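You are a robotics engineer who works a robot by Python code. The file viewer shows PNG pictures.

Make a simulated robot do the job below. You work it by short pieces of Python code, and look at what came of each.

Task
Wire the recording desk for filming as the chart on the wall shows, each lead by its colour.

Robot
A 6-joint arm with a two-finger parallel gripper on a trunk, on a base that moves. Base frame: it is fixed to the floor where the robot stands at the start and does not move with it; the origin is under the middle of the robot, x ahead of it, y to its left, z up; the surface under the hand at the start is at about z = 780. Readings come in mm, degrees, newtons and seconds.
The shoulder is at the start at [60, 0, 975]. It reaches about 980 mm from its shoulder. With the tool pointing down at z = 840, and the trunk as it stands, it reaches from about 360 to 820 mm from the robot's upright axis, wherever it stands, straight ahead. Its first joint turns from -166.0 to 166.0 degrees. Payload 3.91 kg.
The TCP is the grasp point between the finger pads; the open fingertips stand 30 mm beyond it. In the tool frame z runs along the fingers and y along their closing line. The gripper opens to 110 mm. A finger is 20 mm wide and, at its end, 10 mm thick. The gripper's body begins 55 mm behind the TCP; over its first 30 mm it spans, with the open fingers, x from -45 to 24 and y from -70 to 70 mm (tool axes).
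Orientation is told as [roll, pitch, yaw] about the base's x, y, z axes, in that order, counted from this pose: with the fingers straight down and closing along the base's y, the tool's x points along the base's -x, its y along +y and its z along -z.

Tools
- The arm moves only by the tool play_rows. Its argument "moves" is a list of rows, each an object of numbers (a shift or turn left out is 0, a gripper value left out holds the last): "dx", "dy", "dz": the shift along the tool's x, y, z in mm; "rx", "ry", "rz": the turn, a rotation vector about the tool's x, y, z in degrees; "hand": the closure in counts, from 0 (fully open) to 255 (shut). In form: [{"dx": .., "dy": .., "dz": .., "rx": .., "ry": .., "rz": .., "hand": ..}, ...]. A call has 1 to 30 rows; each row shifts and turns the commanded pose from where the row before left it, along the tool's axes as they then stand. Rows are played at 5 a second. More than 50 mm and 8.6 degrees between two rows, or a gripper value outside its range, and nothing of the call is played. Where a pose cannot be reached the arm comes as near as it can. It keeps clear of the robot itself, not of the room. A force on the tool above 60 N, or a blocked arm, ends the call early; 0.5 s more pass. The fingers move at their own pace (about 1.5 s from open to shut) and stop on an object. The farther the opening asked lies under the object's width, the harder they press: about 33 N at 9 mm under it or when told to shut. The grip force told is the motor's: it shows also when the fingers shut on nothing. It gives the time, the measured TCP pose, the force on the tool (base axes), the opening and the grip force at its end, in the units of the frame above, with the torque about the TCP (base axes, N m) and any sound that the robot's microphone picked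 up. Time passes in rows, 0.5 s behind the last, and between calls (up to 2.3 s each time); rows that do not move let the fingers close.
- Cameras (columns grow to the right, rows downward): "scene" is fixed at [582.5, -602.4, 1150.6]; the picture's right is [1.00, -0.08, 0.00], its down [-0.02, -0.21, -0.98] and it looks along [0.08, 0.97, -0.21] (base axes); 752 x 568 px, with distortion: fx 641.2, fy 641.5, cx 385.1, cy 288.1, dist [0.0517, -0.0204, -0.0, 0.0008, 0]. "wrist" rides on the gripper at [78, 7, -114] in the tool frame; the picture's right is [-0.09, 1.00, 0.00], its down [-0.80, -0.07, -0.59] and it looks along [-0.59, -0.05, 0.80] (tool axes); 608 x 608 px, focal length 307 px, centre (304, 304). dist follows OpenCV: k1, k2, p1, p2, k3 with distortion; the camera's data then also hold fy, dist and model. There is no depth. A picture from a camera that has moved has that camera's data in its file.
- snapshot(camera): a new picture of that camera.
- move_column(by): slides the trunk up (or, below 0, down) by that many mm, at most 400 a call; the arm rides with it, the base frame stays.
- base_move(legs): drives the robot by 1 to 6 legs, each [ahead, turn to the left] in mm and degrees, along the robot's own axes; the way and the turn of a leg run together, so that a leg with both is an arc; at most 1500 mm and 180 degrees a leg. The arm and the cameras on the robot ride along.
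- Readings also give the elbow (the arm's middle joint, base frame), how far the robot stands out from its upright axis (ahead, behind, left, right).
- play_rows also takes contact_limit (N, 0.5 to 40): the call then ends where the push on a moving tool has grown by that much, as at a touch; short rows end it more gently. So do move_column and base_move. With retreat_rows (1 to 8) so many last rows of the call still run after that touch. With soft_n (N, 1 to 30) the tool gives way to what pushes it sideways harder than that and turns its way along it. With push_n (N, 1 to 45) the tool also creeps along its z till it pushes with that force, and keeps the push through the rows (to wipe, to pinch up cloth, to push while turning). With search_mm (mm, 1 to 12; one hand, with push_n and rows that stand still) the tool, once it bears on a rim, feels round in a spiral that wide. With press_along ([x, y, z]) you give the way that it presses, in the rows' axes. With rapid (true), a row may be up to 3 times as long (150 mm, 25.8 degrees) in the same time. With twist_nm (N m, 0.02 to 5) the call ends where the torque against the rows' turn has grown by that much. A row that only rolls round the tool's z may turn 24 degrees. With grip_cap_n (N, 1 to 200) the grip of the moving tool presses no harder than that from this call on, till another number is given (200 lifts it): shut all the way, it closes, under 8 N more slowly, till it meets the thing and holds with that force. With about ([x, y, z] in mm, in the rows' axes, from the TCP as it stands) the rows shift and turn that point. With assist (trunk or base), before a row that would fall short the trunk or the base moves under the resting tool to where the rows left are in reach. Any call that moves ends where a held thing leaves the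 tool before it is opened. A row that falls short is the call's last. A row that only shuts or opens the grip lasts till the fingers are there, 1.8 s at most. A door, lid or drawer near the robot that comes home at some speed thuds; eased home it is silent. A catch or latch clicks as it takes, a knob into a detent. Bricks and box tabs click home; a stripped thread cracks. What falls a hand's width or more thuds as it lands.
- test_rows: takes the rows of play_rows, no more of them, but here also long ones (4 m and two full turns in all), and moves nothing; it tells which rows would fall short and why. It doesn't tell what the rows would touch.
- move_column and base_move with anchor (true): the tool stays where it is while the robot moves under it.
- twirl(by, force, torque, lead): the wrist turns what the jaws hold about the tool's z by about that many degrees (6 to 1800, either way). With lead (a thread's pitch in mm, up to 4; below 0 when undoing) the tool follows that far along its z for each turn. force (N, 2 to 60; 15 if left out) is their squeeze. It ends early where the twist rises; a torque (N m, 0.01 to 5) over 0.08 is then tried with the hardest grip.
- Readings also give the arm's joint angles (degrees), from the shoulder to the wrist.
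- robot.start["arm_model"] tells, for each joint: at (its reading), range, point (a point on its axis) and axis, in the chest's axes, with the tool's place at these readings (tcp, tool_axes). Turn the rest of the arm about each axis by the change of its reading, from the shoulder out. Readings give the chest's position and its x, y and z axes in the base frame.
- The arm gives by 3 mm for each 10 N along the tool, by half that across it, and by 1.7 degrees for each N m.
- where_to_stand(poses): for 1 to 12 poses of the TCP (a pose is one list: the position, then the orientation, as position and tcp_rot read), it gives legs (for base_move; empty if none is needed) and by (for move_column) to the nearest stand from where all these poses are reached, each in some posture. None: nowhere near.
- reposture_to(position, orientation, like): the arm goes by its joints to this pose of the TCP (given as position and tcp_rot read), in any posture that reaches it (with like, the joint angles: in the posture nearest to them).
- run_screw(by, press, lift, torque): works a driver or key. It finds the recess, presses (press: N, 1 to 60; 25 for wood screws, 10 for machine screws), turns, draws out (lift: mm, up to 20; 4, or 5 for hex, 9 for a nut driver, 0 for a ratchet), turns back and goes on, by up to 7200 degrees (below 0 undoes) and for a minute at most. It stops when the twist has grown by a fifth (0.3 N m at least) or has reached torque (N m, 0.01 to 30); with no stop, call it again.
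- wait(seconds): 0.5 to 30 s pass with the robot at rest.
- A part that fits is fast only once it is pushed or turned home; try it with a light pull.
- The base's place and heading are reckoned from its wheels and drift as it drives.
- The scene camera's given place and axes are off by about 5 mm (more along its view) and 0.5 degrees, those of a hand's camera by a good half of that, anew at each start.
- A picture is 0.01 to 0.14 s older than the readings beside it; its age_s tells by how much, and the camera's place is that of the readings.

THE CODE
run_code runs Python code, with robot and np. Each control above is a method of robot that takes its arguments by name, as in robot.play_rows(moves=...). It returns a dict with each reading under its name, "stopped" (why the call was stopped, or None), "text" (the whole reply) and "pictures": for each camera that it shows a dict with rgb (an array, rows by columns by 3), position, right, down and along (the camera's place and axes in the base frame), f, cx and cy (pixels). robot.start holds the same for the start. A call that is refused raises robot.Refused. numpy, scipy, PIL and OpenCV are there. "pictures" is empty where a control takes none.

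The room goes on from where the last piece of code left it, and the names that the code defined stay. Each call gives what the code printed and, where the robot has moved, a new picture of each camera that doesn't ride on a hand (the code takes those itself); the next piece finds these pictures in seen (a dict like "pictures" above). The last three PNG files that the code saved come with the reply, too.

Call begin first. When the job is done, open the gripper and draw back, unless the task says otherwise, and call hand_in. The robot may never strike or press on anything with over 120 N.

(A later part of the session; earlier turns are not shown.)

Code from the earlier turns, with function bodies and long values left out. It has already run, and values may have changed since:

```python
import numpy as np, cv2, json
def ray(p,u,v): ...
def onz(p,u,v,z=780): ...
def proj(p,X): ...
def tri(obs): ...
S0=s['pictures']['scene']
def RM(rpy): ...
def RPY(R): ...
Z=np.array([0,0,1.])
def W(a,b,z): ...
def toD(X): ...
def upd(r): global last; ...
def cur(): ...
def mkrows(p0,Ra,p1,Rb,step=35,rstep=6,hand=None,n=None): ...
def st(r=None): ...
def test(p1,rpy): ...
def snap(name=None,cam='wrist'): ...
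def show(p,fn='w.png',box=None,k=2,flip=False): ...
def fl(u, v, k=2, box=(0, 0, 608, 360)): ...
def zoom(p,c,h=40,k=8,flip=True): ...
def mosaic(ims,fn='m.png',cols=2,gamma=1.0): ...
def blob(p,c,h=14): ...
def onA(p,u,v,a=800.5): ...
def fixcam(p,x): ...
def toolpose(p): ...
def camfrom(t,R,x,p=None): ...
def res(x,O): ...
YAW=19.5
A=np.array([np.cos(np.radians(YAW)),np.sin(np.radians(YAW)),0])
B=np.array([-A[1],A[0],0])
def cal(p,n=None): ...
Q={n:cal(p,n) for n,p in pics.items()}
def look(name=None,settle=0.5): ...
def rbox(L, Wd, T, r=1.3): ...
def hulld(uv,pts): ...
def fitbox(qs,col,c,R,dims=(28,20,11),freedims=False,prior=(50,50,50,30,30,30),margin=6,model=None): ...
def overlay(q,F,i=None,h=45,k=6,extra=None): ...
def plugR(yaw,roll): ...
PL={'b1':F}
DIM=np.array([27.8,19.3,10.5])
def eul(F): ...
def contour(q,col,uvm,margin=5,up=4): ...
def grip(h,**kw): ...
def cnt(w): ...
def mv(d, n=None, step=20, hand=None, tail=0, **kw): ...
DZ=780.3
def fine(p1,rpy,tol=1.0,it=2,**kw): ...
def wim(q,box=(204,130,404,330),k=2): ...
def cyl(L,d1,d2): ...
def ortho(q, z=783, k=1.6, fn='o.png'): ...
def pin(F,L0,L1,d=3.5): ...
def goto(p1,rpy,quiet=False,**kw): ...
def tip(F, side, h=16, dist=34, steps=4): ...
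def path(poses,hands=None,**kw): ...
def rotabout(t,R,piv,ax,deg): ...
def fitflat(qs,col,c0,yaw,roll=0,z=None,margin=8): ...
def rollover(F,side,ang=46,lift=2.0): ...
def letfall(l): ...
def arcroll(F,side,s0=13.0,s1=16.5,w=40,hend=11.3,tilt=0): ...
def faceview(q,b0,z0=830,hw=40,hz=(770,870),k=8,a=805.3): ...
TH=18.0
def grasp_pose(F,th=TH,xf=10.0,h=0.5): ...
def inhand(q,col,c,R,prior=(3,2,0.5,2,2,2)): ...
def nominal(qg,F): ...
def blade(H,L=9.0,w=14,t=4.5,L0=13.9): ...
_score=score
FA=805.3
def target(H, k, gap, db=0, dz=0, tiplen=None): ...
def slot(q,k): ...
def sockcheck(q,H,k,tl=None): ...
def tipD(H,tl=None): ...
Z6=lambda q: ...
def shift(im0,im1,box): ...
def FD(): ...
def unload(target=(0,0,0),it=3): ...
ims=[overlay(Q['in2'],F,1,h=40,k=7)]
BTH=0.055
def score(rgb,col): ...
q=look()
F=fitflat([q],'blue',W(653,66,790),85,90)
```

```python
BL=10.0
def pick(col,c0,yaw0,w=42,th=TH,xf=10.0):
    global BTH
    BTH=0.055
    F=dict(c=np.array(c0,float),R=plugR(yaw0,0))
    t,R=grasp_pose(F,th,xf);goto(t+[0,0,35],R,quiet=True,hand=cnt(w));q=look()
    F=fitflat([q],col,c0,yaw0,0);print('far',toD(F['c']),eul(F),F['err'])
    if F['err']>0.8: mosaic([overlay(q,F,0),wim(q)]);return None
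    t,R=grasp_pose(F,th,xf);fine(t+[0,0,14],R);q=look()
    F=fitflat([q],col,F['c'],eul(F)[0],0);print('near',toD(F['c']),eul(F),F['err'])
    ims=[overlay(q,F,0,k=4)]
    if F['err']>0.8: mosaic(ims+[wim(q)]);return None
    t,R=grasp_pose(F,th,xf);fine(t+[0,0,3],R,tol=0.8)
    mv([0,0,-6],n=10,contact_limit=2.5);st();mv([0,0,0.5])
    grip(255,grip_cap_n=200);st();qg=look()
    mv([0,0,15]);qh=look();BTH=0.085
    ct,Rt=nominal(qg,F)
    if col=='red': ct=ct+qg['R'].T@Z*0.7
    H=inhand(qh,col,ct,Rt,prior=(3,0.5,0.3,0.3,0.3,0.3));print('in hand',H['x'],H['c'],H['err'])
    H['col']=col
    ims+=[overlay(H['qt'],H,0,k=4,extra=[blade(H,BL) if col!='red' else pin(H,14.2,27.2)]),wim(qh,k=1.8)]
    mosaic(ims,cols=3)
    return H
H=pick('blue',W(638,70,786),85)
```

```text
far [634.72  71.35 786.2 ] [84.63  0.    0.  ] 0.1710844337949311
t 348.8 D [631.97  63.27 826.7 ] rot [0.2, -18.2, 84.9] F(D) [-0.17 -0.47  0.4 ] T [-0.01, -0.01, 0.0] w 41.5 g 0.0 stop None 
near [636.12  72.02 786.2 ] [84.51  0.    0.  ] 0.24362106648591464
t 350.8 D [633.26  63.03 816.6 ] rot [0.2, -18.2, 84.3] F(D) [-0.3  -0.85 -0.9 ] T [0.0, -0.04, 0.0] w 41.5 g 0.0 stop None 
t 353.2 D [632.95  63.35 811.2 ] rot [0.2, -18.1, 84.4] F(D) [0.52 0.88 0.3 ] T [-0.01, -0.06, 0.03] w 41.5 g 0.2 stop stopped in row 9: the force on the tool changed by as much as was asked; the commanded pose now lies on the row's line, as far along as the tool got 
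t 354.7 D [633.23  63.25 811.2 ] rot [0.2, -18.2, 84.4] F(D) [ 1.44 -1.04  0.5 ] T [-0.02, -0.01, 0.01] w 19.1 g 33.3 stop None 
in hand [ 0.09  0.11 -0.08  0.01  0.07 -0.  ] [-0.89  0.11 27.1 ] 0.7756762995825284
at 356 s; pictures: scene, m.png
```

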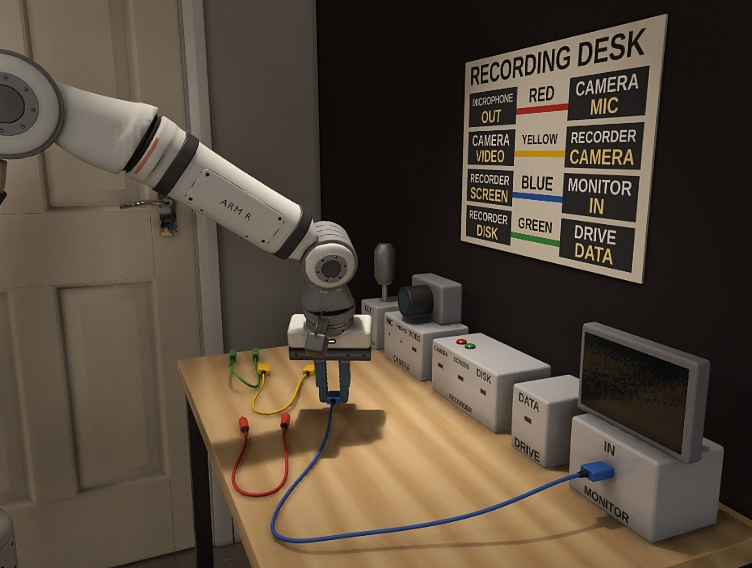

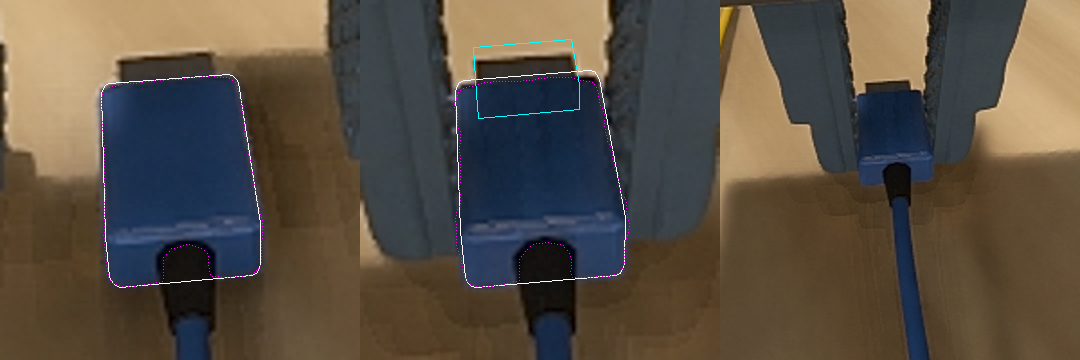

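```python
def TL(H): return 27.2 if H.get('col')=='red' else 13.9+BL
def approach(H,k,aim=(-0.2,-0.2)):
    tl=TL(H)
    t,R=target(H,k,13,tiplen=tl);fine(t,R,tol=0.8,step=10)
    for i in range(3):
        q=look();e=sockcheck(q,H,k,tl)-np.array([0,aim[0],aim[1]])
        if abs(e[1])<0.35 and abs(e[2])<0.35: break
        mv(W(0,-e[1],-e[2]),n=2)
    ims=[Z6(q)]
    mv(A*(-e[0]-1.0),step=3);q=look();ims.append(Z6(q));print('tip',tipD(H,tl))
    return ims
def feed(H,d=7,lim=6):
    r=mv(A*d,n=int(d*1.5),contact_limit=lim);st();tp=tipD(H,TL(H));print('tip',tp)
    return tp
t,R=target(H,'rscr',50)
goto(W(670,45,850),[0,-TH,55],step=12,rstep=4)
goto(t,R,step=12,rstep=4)
ims=approach(H,'rscr');feed(H);ims.append(Z6(look()));mosaic(ims,cols=3)
```

```text
t 358.6 D [668.99  47.09 849.2 ] rot [-0.4, -18.0, 55.3] F(D) [0.52 0.88 0.  ] T [0.0, 0.01, 0.01] w 19.1 g 33.3 stop None 
t 360.8 D [722.75  -4.52 857.2 ] rot [0.3, -17.9, 19.5] F(D) [-0.38 -0.18 -0.2 ] T [0.01, 0.0, -0.01] w 19.2 g 33.2 stop None 
t 363.0 D [758.67  -3.45 857.7 ] rot [0.1, -18.2, 19.6] F(D) [ 0.68  0.71 -0.4 ] T [-0.02, -0.03, -0.02] w 19.1 g 33.2 stop None 
seen socket [805.3   -4.16 831.51] [15.5  5.8] map [805.25  -3.64 831.01] tip-socket [-12.78   1.17   0.69]
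seen socket [805.3   -3.66 830.71] [15.5  5.9] map [805.25  -3.64 831.01] tip-socket [-12.83  -0.06   0.72]
seen socket [805.3   -4.16 830.56] [15.5  5.8] map [805.25  -3.64 831.01] tip-socket [-12.27  -0.23  -1.03]
tip [803.41  -2.94 830.32]
t 370.2 D [775.63  -4.68 856.3 ] rot [0.1, -18.1, 19.7] F(D) [-5.13 -0.09  0.8 ] T [-0.06, 0.1, -0.06] w 19.1 g 32.9 stop None 
tip [808.66  -4.4  830.24]
at 371 s; pictures: scene, m.png
```

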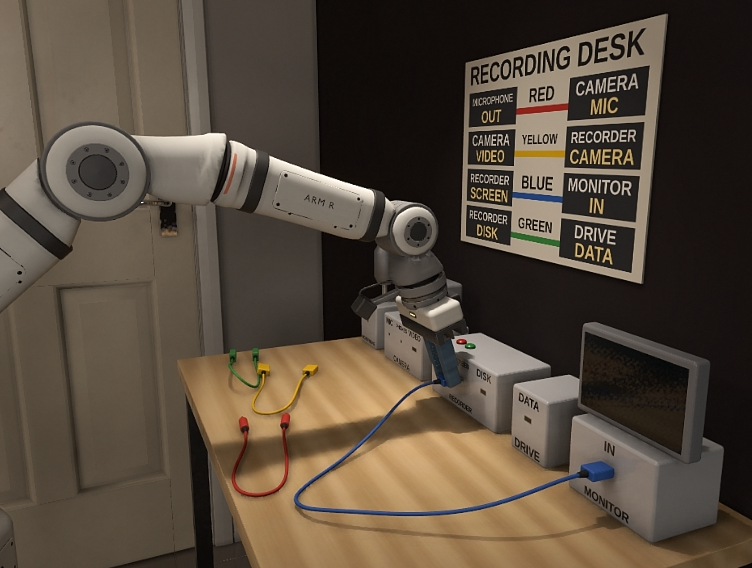

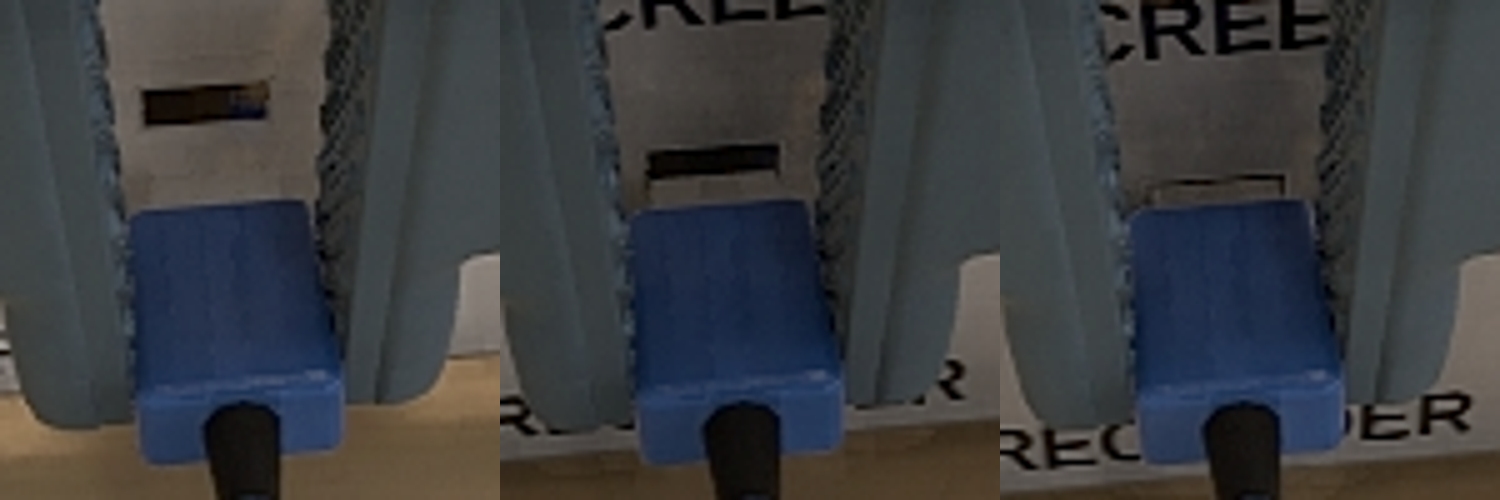

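```python
def home(H,fmax=17,nmax=16,depth=None):
    tl=TL(H);out=[]
    for i in range(nmax):
        r=mv(A*1.0,n=1,contact_limit=15);f=toD(r['wrist_force']);tp=tipD(H,tl)
        print(i,'depth %.1f'%(tp[0]-FA),'F',f,r['tcp_rot'],r['stopped'] or '',[l for l in r['text'].split('\n') if 'sound' in l or 'click' in l] or '')
        if r['stopped'] or f[0]<-fmax: break
    return tp[0]-FA
def release(H,w=34,pull=2.5):
    tl=TL(H)
    unload();d0=tipD(H,tl)[0]-FA
    mv(-A*0.8,n=2);f=FD();d1=tipD(H,tl)[0]-FA;print('depth',d0,'pull',f,d1)
    mv(A*2.5,n=3);print('re-press',FD());unload()
    grip(cnt(w));mv(W(-10,0,28),step=8);st()
    return look()
d=home(H);ims=[Z6(look())]
if d>9:
    q=release(H);ims.append(wim(q,(234,170,374,310),3.5))
mosaic(ims)
```

```text
0 depth 4.6 F [-5.86 -0.68  0.8 ] [0.0, -18.0, 19.6]  
1 depth 4.7 F [-6.92  0.22  0.2 ] [0.1, -18.0, 19.6]  
2 depth 5.6 F [-7.23  0.55  1.2 ] [0.1, -17.7, 19.7]  
3 depth 6.5 F [-10.15   1.9   -0.4 ] [0.1, -17.6, 19.8]  
4 depth 8.2 F [-7.44 -0.34 -1.5 ] [0.0, -17.8, 19.7]  
5 depth 9.3 F [-8.44  0.44  0.  ] [0.1, -17.8, 19.7]  
6 depth 9.8 F [-8.28  0.28  0.4 ] [0.1, -17.8, 19.7]  
7 depth 11.0 F [-10.93   0.9   -0.4 ] [0.1, -17.8, 19.7]  
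8 depth 10.3 F [-13.39  -0.35   0.4 ] [0.2, -17.7, 19.4]  
9 depth 10.3 F [-17.09  -0.31   1.2 ] [0.3, -17.5, 19.4]  
F [-0.85  0.3   0.  ]
depth 9.644406117348126 pull [-0.85  0.3   0.6 ] 9.670077963816539
re-press [-6.27 -0.33  1.  ]
F [-1.01  0.15  0.5 ]
t 388.8 D [771.53  -3.65 883.2 ] rot [0.4, -18.4, 19.5] F(D) [ 0.44  0.06 -0.2 ] T [0.0, 0.03, 0.0] w 33.9 g 0.3 stop None
at 389 s; pictures: scene, m.png
```

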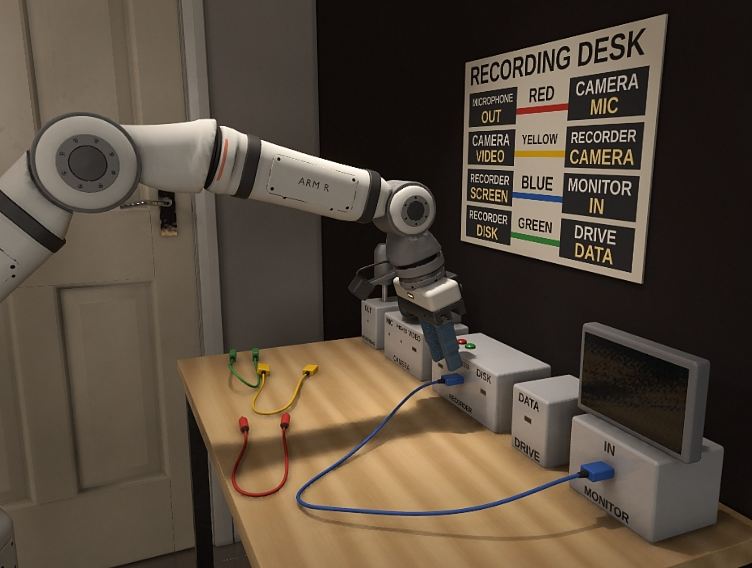

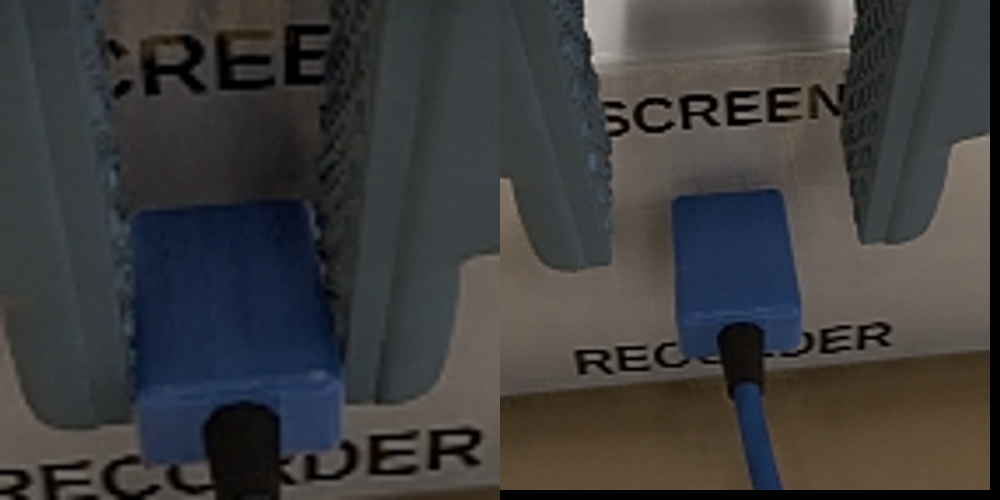

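```python
mv(W(-50,0,20))
H=pick('yellow',PL['y2b']['c'],73)
```

```text
far [653.47 240.7  786.2 ] [74.1  0.   0. ] 1.0669119306478902
at 393 s; pictures: scene, m.png
```

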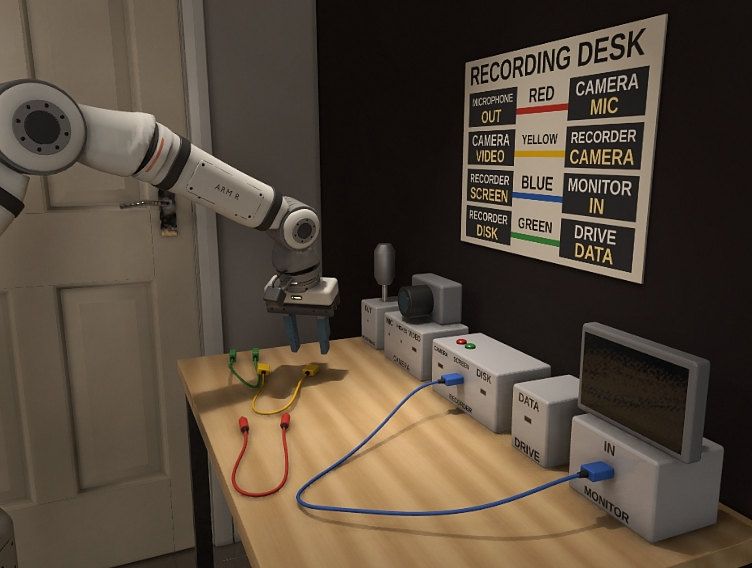

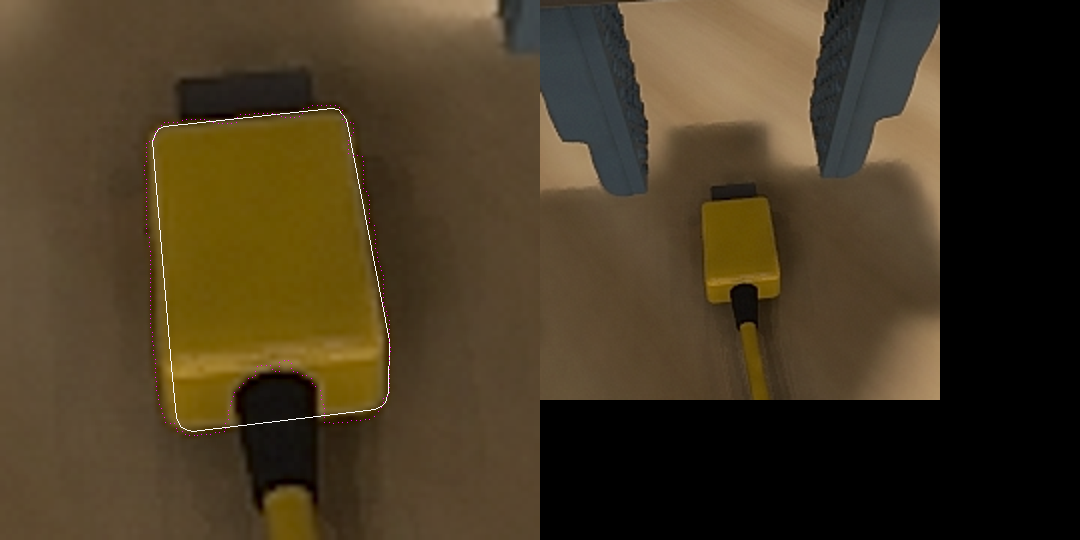

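```python
def contour(q,col,uvm,margin=5,up=4):
    lo=np.maximum(np.floor(uvm.min(0)-margin-3).astype(int),0);hi=np.minimum(np.ceil(uvm.max(0)+margin+3).astype(int),607)
    sub=cv2.resize(q['rgb'][lo[1]:hi[1],lo[0]:hi[0]],None,fx=up,fy=up,interpolation=cv2.INTER_LINEAR)
    sc=score(sub,col)
    thr={'yellow':-0.075,'blue':0,'green':0,'red':-0.03}[col]
    if col=='yellow':
        sc=np.where(sub[...,0].astype(int)>=sub[...,1],sc,-0.2)
        thr=0.5*(np.median(sc[sc>thr])+np.median(sc[sc<=thr]))
    m=(sc>thr).astype(np.uint8)
    m=cv2.morphologyEx(m,cv2.MORPH_OPEN,np.ones((5,5),np.uint8))
    m=cv2.morphologyEx(m,cv2.MORPH_CLOSE,np.ones((7,7),np.uint8))
    cs,_=cv2.findContours(m,cv2.RETR_EXTERNAL,cv2.CHAIN_APPROX_NONE)
    c=max(cs,key=cv2.contourArea)[::3,0].astype(float)
    return (c+0.5)/up-0.5+lo
H=pick('yellow',W(653.5,240.7,786),74)
```

```text
far [653.98 239.73 786.2 ] [72.81  0.    0.  ] 0.6158117615508445
t 395.8 D [648.04 231.77 824.1 ] rot [-0.3, -18.4, 72.8] F(D) [ 0.67  0.4  -0.8 ] T [0.0, 0.0, -0.04] w 41.6 g 0.0 stop None 
near [653.32 239.22 786.2 ] [73.39  0.    0.  ] 0.6991714532692015
t 397.6 D [648.28 233.07 814.6 ] rot [0.2, -17.7, 73.8] F(D) [-0.22  0.29  0.2 ] T [0.0, 0.04, 0.02] w 41.6 g 0.0 stop None 
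t 400.0 D [649.56 232.19 811.4 ] rot [0.1, -17.7, 73.8] F(D) [0.51 0.24 0.4 ] T [-0.02, 0.03, -0.01] w 41.6 g 0.0 stop stopped in row 10: the force on the tool changed by as much as was asked; the commanded pose now lies on the row's line, as far along as the tool got 
t 401.3 D [648.43 232.59 811.9 ] rot [0.1, -18.3, 73.6] F(D) [-0.57 -0.12 -0.2 ] T [0.0, 0.02, 0.03] w 19.1 g 32.6 stop None 
in hand [ 2.85  0.04  0.04  0.01 -0.03 -0.  ] [-1.85  0.03 28.4 ] 0.6481975598475884
at 403 s; pictures: scene, m.png
```

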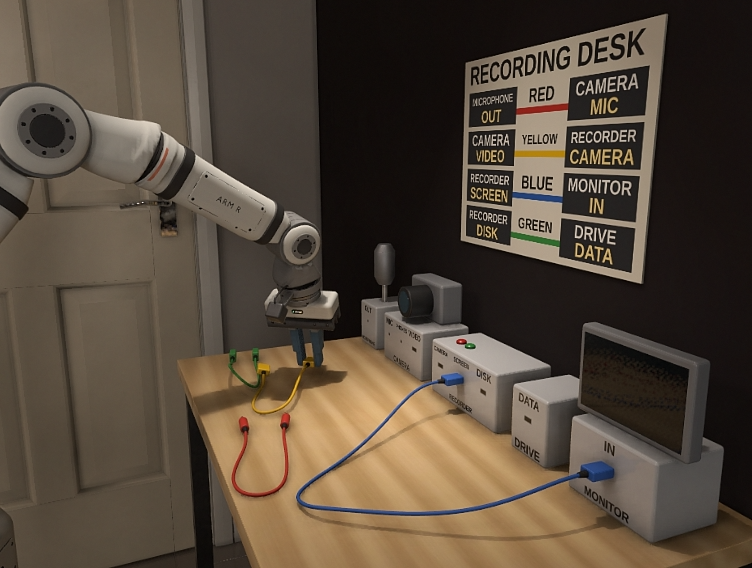

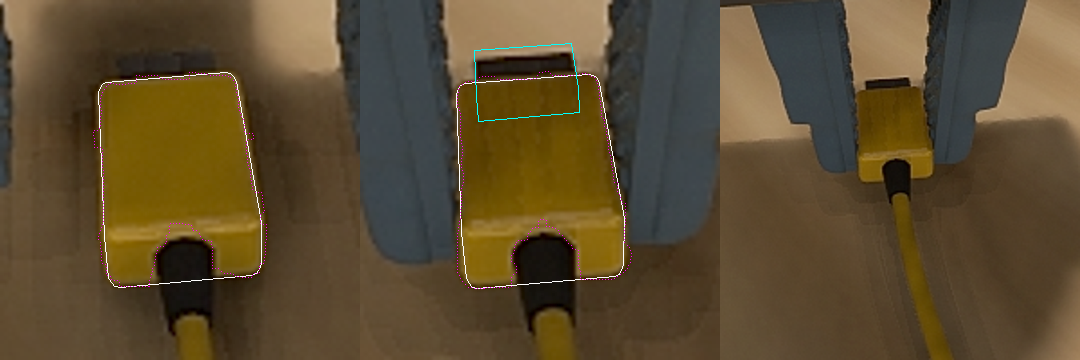

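```python
t,R=target(H,'rcam',45)
goto(W(700,170,850),[0,-TH,50],step=12,rstep=4)
goto(t,R,step=12,rstep=4)
q=look();H2=inhand(q,'yellow',H['c'],H['R'],prior=(3,0.5,0.3,0.3,0.3,0.3));print('slip',H2['x'])
ims=approach(H,'rcam');feed(H,lim=5);ims.append(Z6(look()));mosaic(ims,cols=3)
```

```text
t 404.7 D [699.41 171.04 850.6 ] rot [0.3, -18.1, 50.3] F(D) [ 0.58 -1.05 -0.1 ] T [0.01, 0.02, 0.01] w 19.1 g 33.1 stop None 
t 407.2 D [725.64  55.78 857.3 ] rot [-0.1, -18.2, 19.4] F(D) [ 0.22  0.03 -0.4 ] T [0.01, -0.01, 0.01] w 19.1 g 32.8 stop None 
slip [ 0.44 -0.06 -0.1   0.01  0.08 -0.03]
t 409.8 D [757.21  55.95 857.3 ] rot [0.3, -18.4, 19.2] F(D) [-0.03  0.22  0.1 ] T [0.03, 0.02, -0.01] w 19.1 g 33.1 stop None 
seen socket [805.3   56.58 829.44] [15.8  6.1] map [804.93  56.36 831.07] tip-socket [-13.63   0.02   1.89]
seen socket [805.3   56.07 830.56] [15.6  6. ] map [804.93  56.36 831.07] tip-socket [-13.32   0.07  -0.24]
tip [803.89  56.78 830.37]
t 416.0 D [774.22  55.76 854.6 ] rot [0.3, -18.5, 19.2] F(D) [-1.04  0.37 -0.5 ] T [-0.04, -0.01, -0.03] w 19.1 g 33.4 stop stopped in row 10: the force on the tool changed by as much as was asked; the commanded pose now lies on the row's line, as far along as the tool got 
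tip [808.96  56.58 829.06]
at 417 s; pictures: scene, m.png
```

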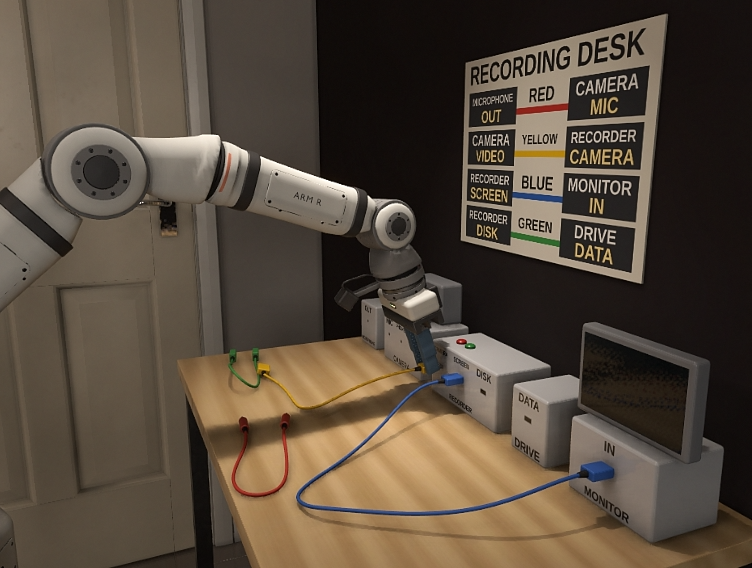

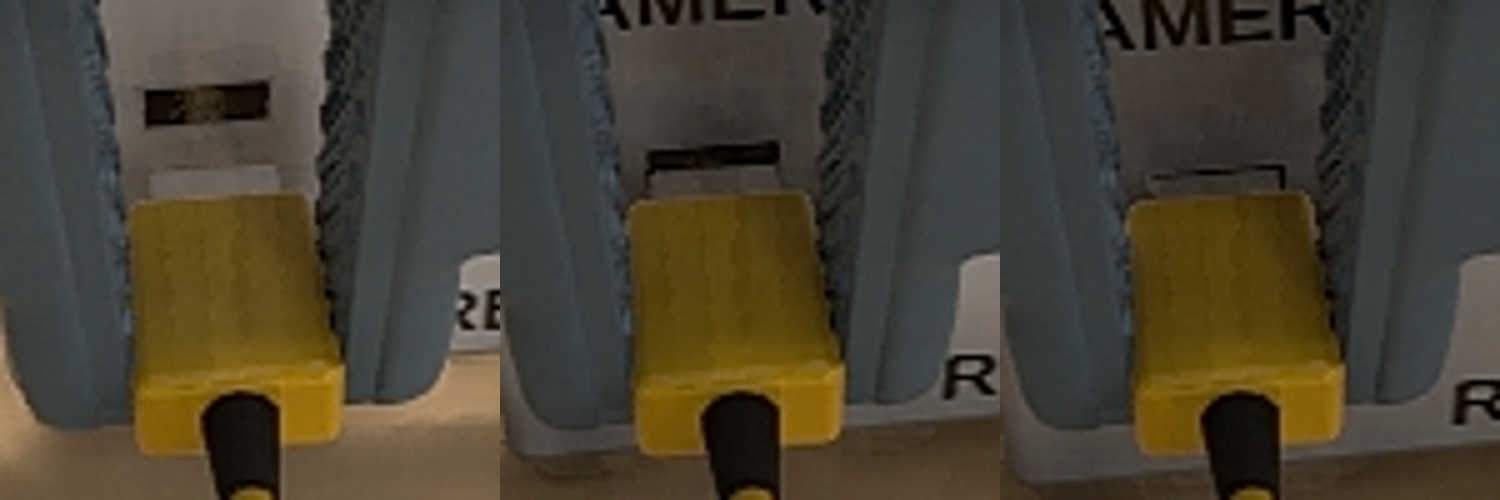

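```python
def release(H,w=34):
    tl=TL(H)
    unload();d0=tipD(H,tl)[0]-FA
    for i in range(4):
        mv(-A*0.8,n=2);f=FD()
        if f[0]>1.8: break
    d1=tipD(H,tl)[0]-FA;print('depth',round(d0,1),'pull',f,round(d1,1))
    for i in range(8):
        f=toD(mv(A*1.2,n=2)['wrist_force'])
        if f[0]<-12: break
    print('re-press',f,round(tipD(H,tl)[0]-FA,1));unload()
    grip(cnt(w));mv(W(-10,0,28),step=8);st()
    return look()
d=home(H);ims=[Z6(look())]
if d>9:
    q=release(H);ims.append(wim(q,(234,170,374,310),3.5))
mosaic(ims)
```

```text
0 depth 3.9 F [-4.2  -1.38 -1.3 ] [0.3, -18.1, 19.1]  
1 depth 4.2 F [-6.58 -0.32 -0.1 ] [0.3, -18.0, 19.1]  
2 depth 5.6 F [-6.74 -1.65 -0.1 ] [0.2, -18.1, 19.2]  
3 depth 5.5 F [-8.55 -0.79 -1.9 ] [0.4, -17.9, 19.6]  
4 depth 5.6 F [-9.17 -1.32  0.1 ] [0.3, -18.0, 19.5]  
5 depth 6.6 F [-9.87 -0.32 -2.  ] [0.5, -17.9, 19.6]  
6 depth 9.0 F [-8.27 -0.89 -0.6 ] [0.5, -18.0, 19.6]  
7 depth 9.7 F [-8.58 -2.05 -0.2 ] [0.5, -18.0, 19.6]  
8 depth 10.4 F [-8.32 -1.93 -1.1 ] [0.5, -18.0, 19.6]  
9 depth 10.7 F [-13.12   0.09  -1.  ] [0.3, -17.8, 19.5]  
10 depth 9.9 F [-15.58   0.64  -0.7 ] [0.4, -17.6, 19.5]  
11 depth 9.9 F [-16.77  -2.12  -1.4 ] [0.5, -17.5, 19.5]  
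12 depth 10.3 F [-17.66  -2.23  -0.3 ] [0.4, -17.3, 19.4]  
F [-1.69 -2.69  1.  ]
depth 10.1 pull [ 2.83 -1.   -0.2 ] 10.2
re-press [-13.37  -1.21   2.  ] 10.4
F [-0.68 -0.71 -3.4 ]
t 440.3 D [770.73  56.68 884.7 ] rot [0.2, -18.7, 19.7] F(D) [-0.46 -0.69 -0.4 ] T [-0.01, 0.01, 0.01] w 33.9 g 0.0 stop None
at 441 s; pictures: scene, m.png
```

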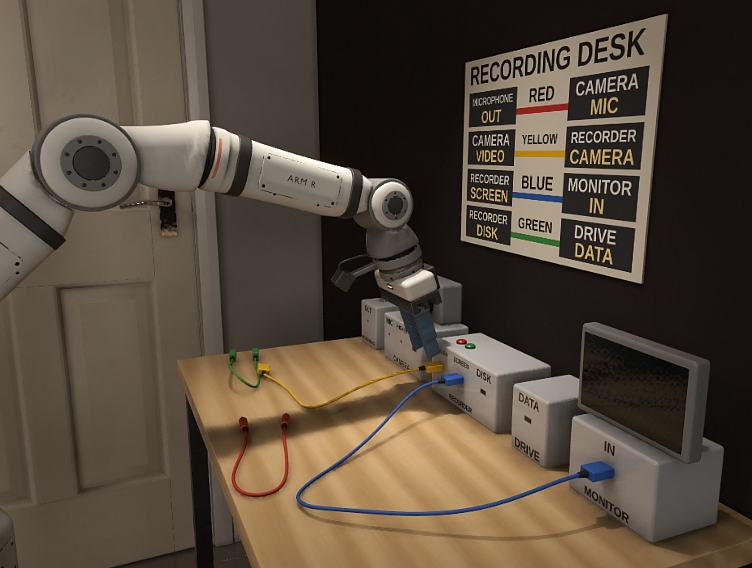

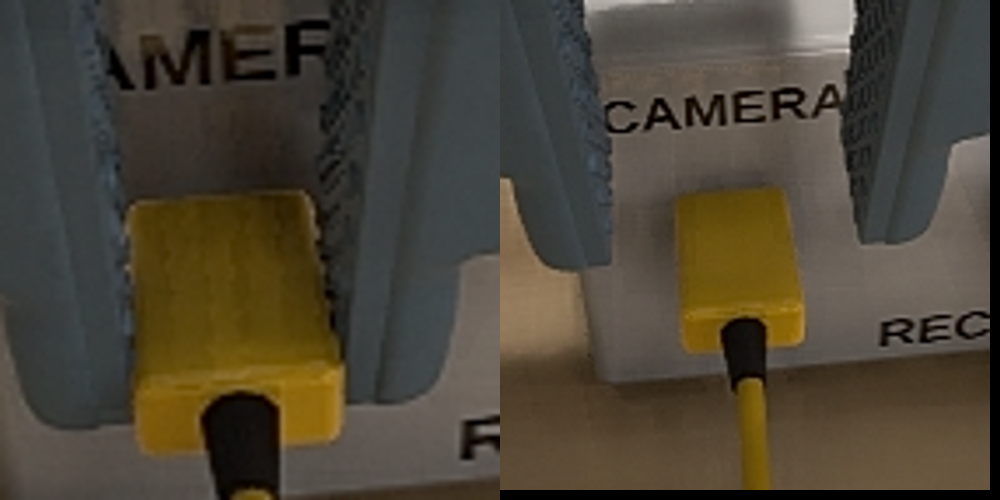

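```python
mv(W(-50,0,25))
goto(W(600,250,870),[0,-10,60],quiet=True,hand=cnt(70));q1=look('y1c')
goto(W(580,262,848),[0,-10,100],quiet=True);q=look('y1d')
mosaic([wim(q1,(104,60,504,330),2),wim(q,(104,60,504,330),2)])
F=fitbox([q1,q],'yellow',W(580,270,787),plugR(98,0),DIM);print(toD(F['c']),eul(F),F['err'])
```

```text
[579.53 268.99 789.03] [96.04  6.07 11.52] 0.5000723623169279
at 447 s; pictures: scene, m.png
```

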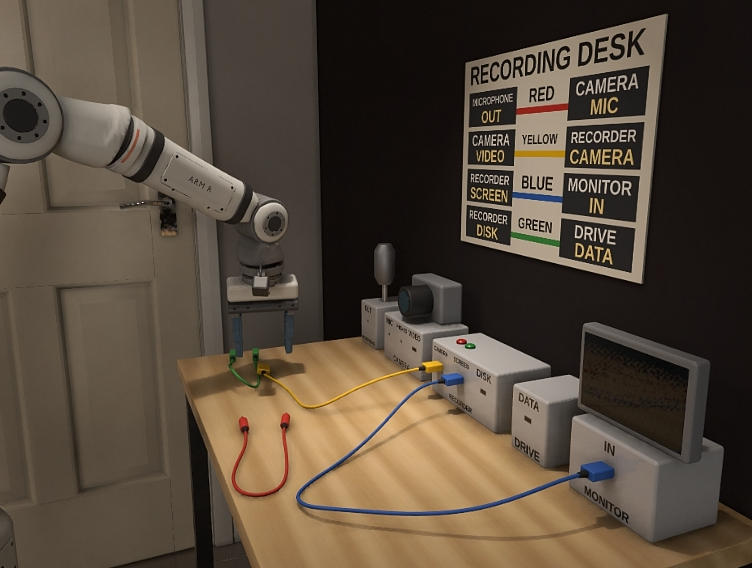

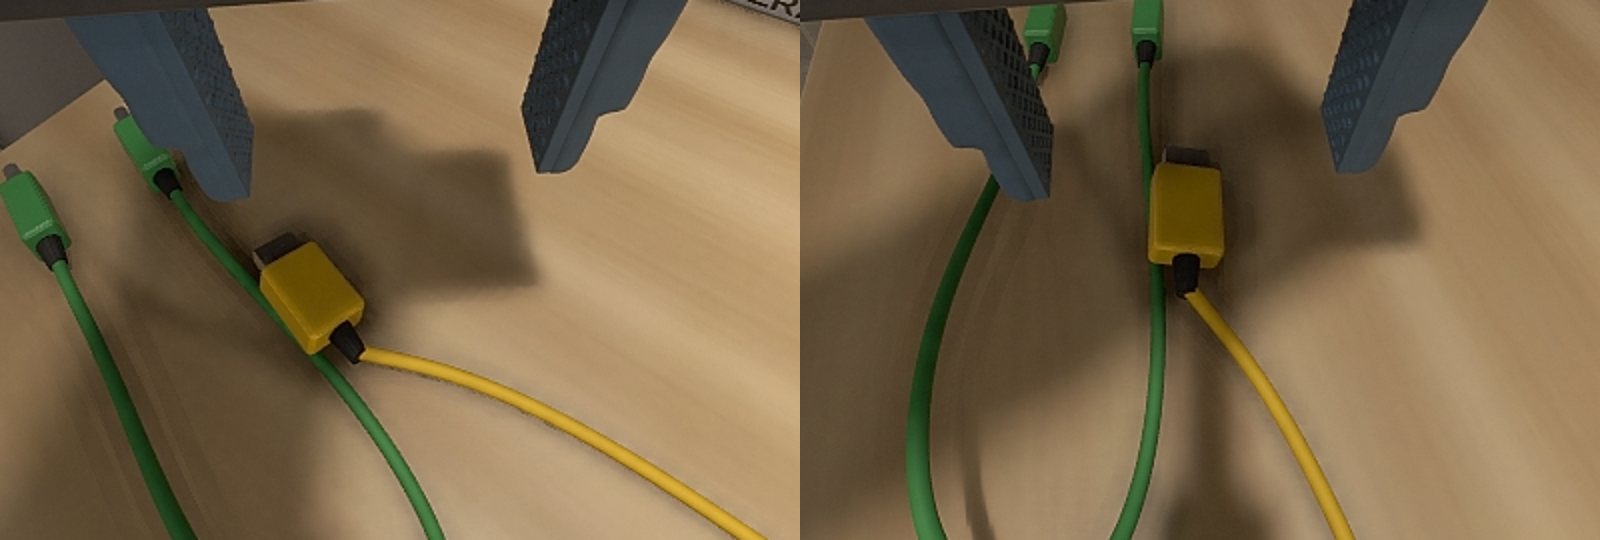

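```python
c=F['c'];y=eul(F)[0]
goto([c[0],c[1],840],[0,0,y],quiet=True,hand=cnt(32))
fine([c[0],c[1],DZ+30+5.3],[0,0,y],tol=0.7)
ims=[wim(look())]
grip(255);st();mv([0,0,12]);ims.append(wim(look()))
goto(W(640,235,826),[0,0,65],step=10,rstep=4)
goto(W(695,190,826),[0,0,40],step=10,rstep=4)
mv([0,0,-16],n=16,contact_limit=2.5);st();ims.append(wim(look()))
mosaic(ims,cols=3)
```

```text
t 449.8 D [577.8  269.48 816.5 ] rot [-0.2, -0.4, 96.2] F(D) [ 0.16 -0.16  0.  ] T [-0.02, 0.02, 0.0] w 31.8 g 0.0 stop None 
t 450.8 D [578.24 269.22 817.1 ] rot [-0.2, -0.4, 96.1] F(D) [ 0.84 -0.93  0.1 ] T [0.04, 0.01, -0.04] w 20.0 g 33.0 stop None 
t 454.1 D [638.91 234.16 826.4 ] rot [0.0, 0.2, 64.9] F(D) [-0.31  0.32  0.  ] T [0.0, -0.02, -0.05] w 19.9 g 32.8 stop None 
t 456.2 D [695.88 190.43 825.  ] rot [-0.1, 0.2, 39.9] F(D) [-0.05 -0.73 -0.1 ] T [-0.02, 0.0, -0.02] w 19.8 g 32.7 stop None 
t 459.1 D [696.89 190.29 815.8 ] rot [-0.1, 0.1, 39.9] F(D) [-0.5   0.07  0.8 ] T [-0.02, 0.03, -0.03] w 19.8 g 33.3 stop stopped in row 12: the force on the tool changed by as much as was asked; the commanded pose now lies on the row's line, as far along as the tool got
at 460 s; pictures: scene, m.png
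```

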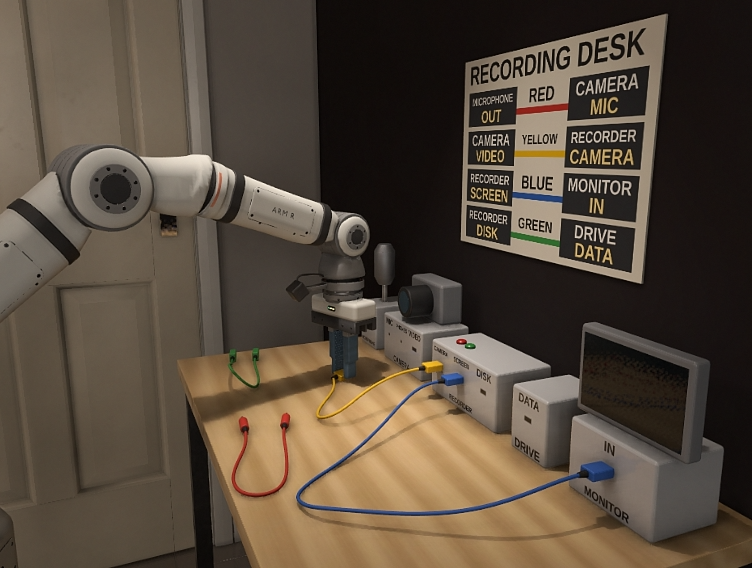

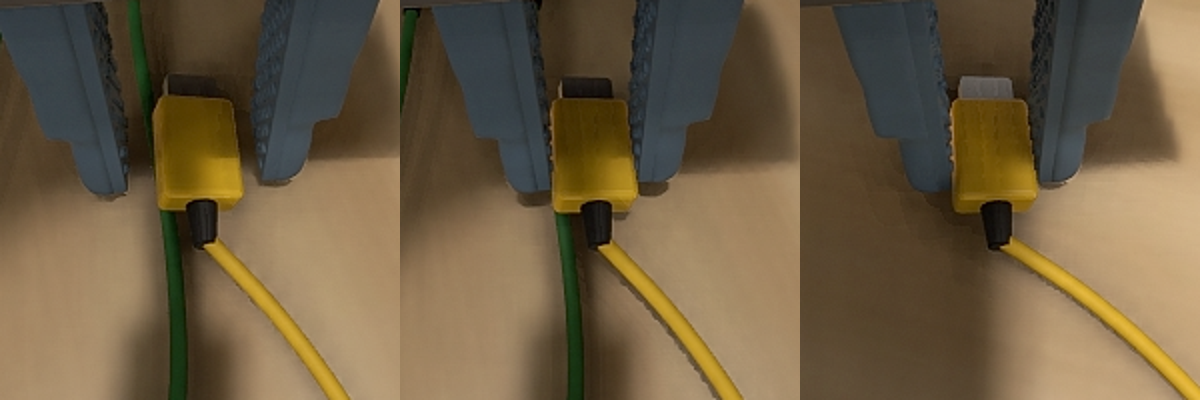

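```python
mv([0,0,0.4]);grip(cnt(24));ims=[wim(look())]
grip(cnt(42));ims.append(wim(look()))
mv([0,0,30]);q=look();ims.append(wim(q));mosaic(ims,cols=3)
F=fitflat([q],'yellow',W(697,190,786),40,0);print(toD(F['c']),eul(F),F['err'])
```

```text
[695.66 190.78 786.2 ] [40.11  0.    0.  ] 0.6529925595376085
at 464 s; pictures: scene, m.png
```

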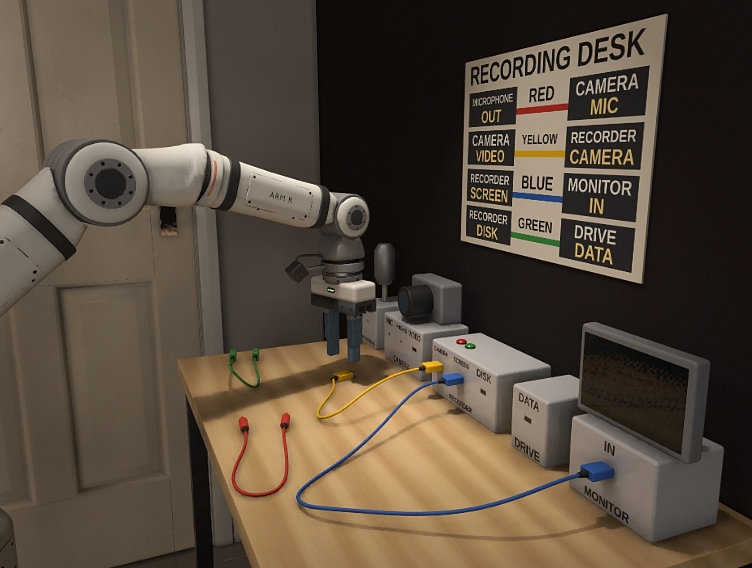

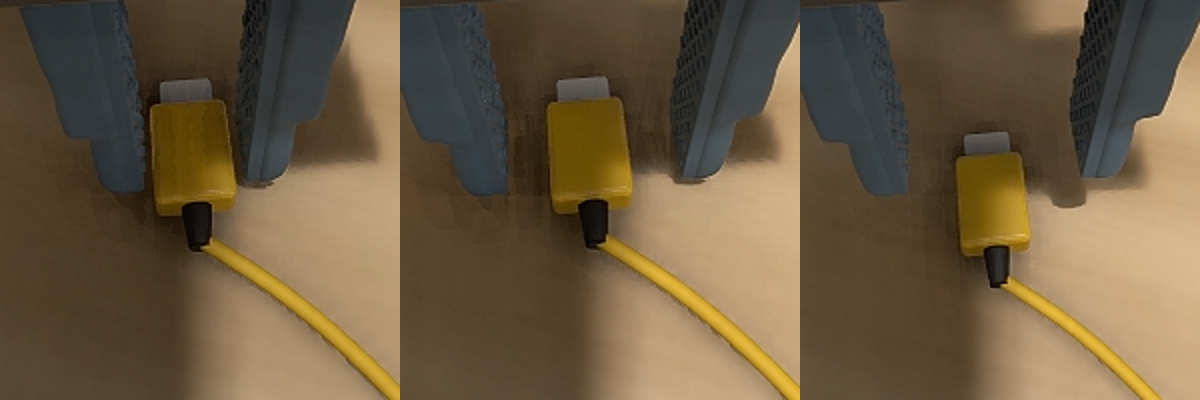

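```python
H=pick('yellow',F['c'],40)
# where the lens stands
print(toD(tri([(Q['c4'],608-(872-608)-0.5,340-(259-240)-0.5),(S0,404,303)])[0]))
```

```text
far [694.92 191.02 786.2 ] [40.19  0.    0.  ] 0.4883084507177955
t 467.1 D [685.88 188.25 827.2 ] rot [0.2, -18.1, 40.1] F(D) [0.99 0.39 0.4 ] T [-0.01, 0.0, -0.03] w 41.7 g 0.1 stop None 
near [694.66 191.12 786.2 ] [39.6  0.   0. ] 0.6673941318317702
t 469.5 D [685.32 186.96 814.3 ] rot [0.2, -18.1, 39.6] F(D) [0.58 0.43 0.3 ] T [-0.01, 0.0, -0.04] w 41.7 g 0.1 stop None 
t 471.8 D [686.78 187.5  810.9 ] rot [0.1, -18.1, 39.6] F(D) [-0.06  0.13  1.  ] T [0.01, -0.03, -0.01] w 41.7 g 0.0 stop stopped in row 9: the force on the tool changed by as much as was asked; the commanded pose now lies on the row's line, as far along as the tool got 
t 473.0 D [688.   186.44 811.6 ] rot [0.1, -18.0, 39.7] F(D) [-1.32  0.47 -0.1 ] T [0.01, 0.0, 0.01] w 19.1 g 32.6 stop None 
in hand [-0.2   0.03 -0.12  0.01  0.07 -0.02] [ 0.61  0.03 26.96] 0.7369929187354956
[809.75 193.23 899.42]
at 475 s; pictures: scene, m.png
```

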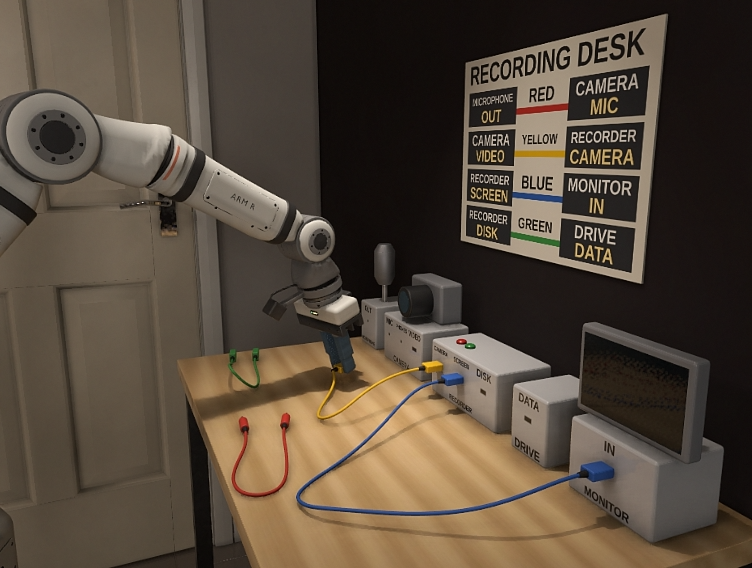

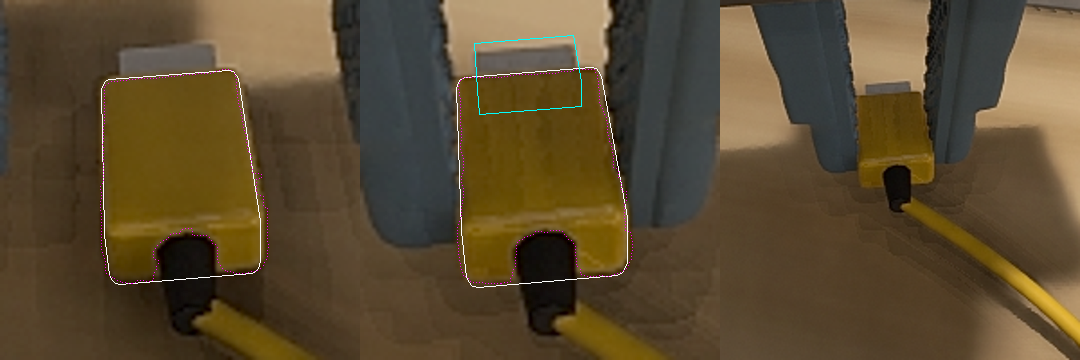

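```python
t,R=target(H,'video',40)
goto(t,R,step=10,rstep=4)
ims=approach(H,'video');feed(H,lim=5);ims.append(Z6(look()));mosaic(ims,cols=3)
```

```text
t 476.5 D [735.   146.03 856.5 ] rot [0.0, -18.1, 19.6] F(D) [-0.52 -0.88  0.5 ] T [-0.01, 0.01, 0.02] w 19.1 g 32.7 stop None 
t 478.4 D [760.07 145.21 856.9 ] rot [0.0, -18.1, 19.6] F(D) [ 0.15 -0.48 -0.2 ] T [-0.04, 0.0, 0.0] w 19.1 g 33.2 stop None 
seen socket [805.3  146.   830.38] [15.3  6. ] map [805.19 146.48 830.85] tip-socket [-13.19   0.17   1.15]
seen socket [805.3  146.77 830.16] [15.4  6.1] map [805.19 146.48 830.85] tip-socket [-13.5    0.38  -0.79]
seen socket [805.3  146.79 831.33] [15.4  6.1] map [805.19 146.48 830.85] tip-socket [-12.92   0.35  -0.4 ]
tip [803.19 145.83 831.24]
t 485.8 D [776.57 144.46 857.4 ] rot [0.0, -17.9, 19.1] F(D) [1.44 0.76 0.9 ] T [0.0, -0.01, -0.01] w 19.1 g 33.4 stop stopped in row 10: the force on the tool changed by as much as was asked; the commanded pose now lies on the row's line, as far along as the tool got 
tip [808.48 145.1  831.38]
at 486 s; pictures: scene, m.png
```

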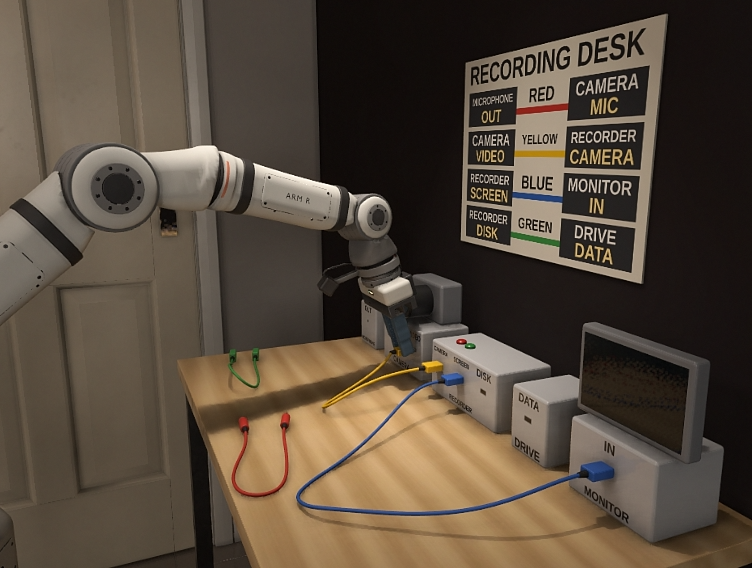

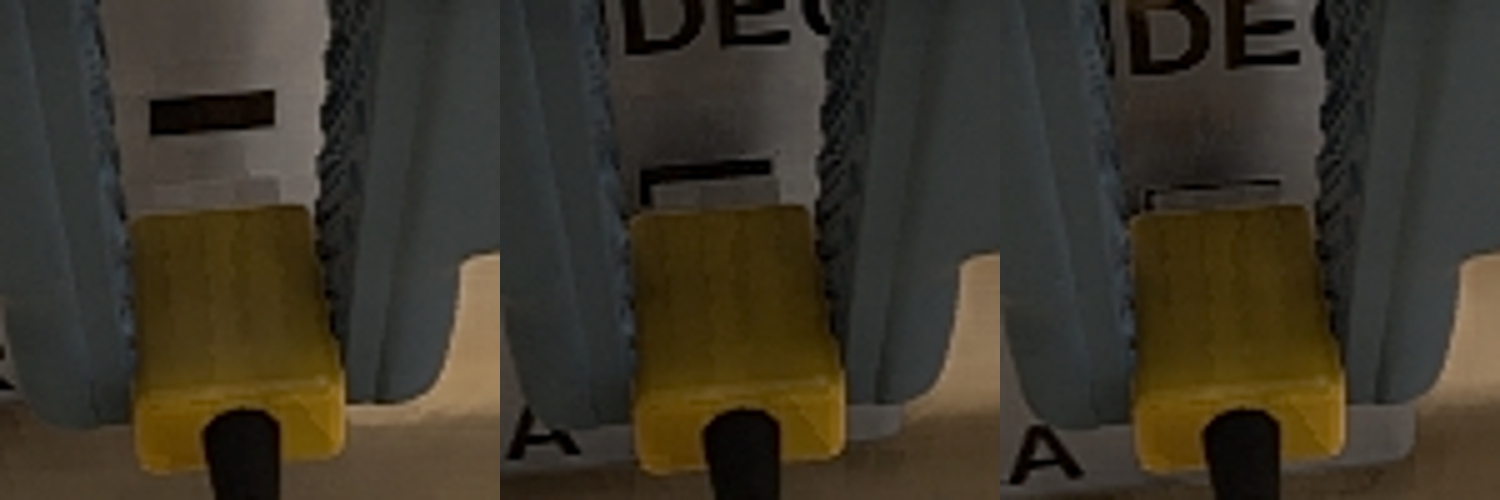

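```python
mv(B*0.4,n=1)
d=home(H,nmax=18);ims=[Z6(look())]
if d>9:
    q=release(H);ims.append(wim(q,(234,170,374,310),3.5))
mosaic(ims)
```

```text
0 depth 3.2 F [-2.19  1.31  1.  ] [0.0, -17.7, 19.2]  
1 depth 2.3 F [-3.71 -0.6   0.5 ] [0.0, -17.6, 19.1]  
2 depth 3.1 F [-6.08 -0.39  1.  ] [0.0, -17.4, 19.1]  
3 depth 3.6 F [-8.08 -0.96  0.6 ] [0.0, -17.3, 19.2]  
4 depth 3.7 F [-7.76 -0.33  0.1 ] [0.0, -17.3, 19.2]  
5 depth 5.1 F [-10.92  -0.59   0.6 ] [-0.1, -17.1, 19.2]  
6 depth 5.7 F [-8.15  0.34 -0.1 ] [-0.2, -17.2, 19.1]  
7 depth 7.0 F [-8.09  0.21  1.6 ] [-0.1, -17.2, 19.2]  
8 depth 8.7 F [-8.86 -0.47  0.  ] [-0.2, -17.2, 19.2]  
9 depth 8.8 F [-11.65  -0.54   0.9 ] [-0.2, -17.1, 19.2]  
10 depth 8.7 F [-15.01  -1.05   0.7 ] [-0.1, -17.0, 19.3]  
11 depth 8.7 F [-17.19  -0.6   -1.  ] [-0.1, -16.9, 19.4]
at 493 s; pictures: scene, m.png
```

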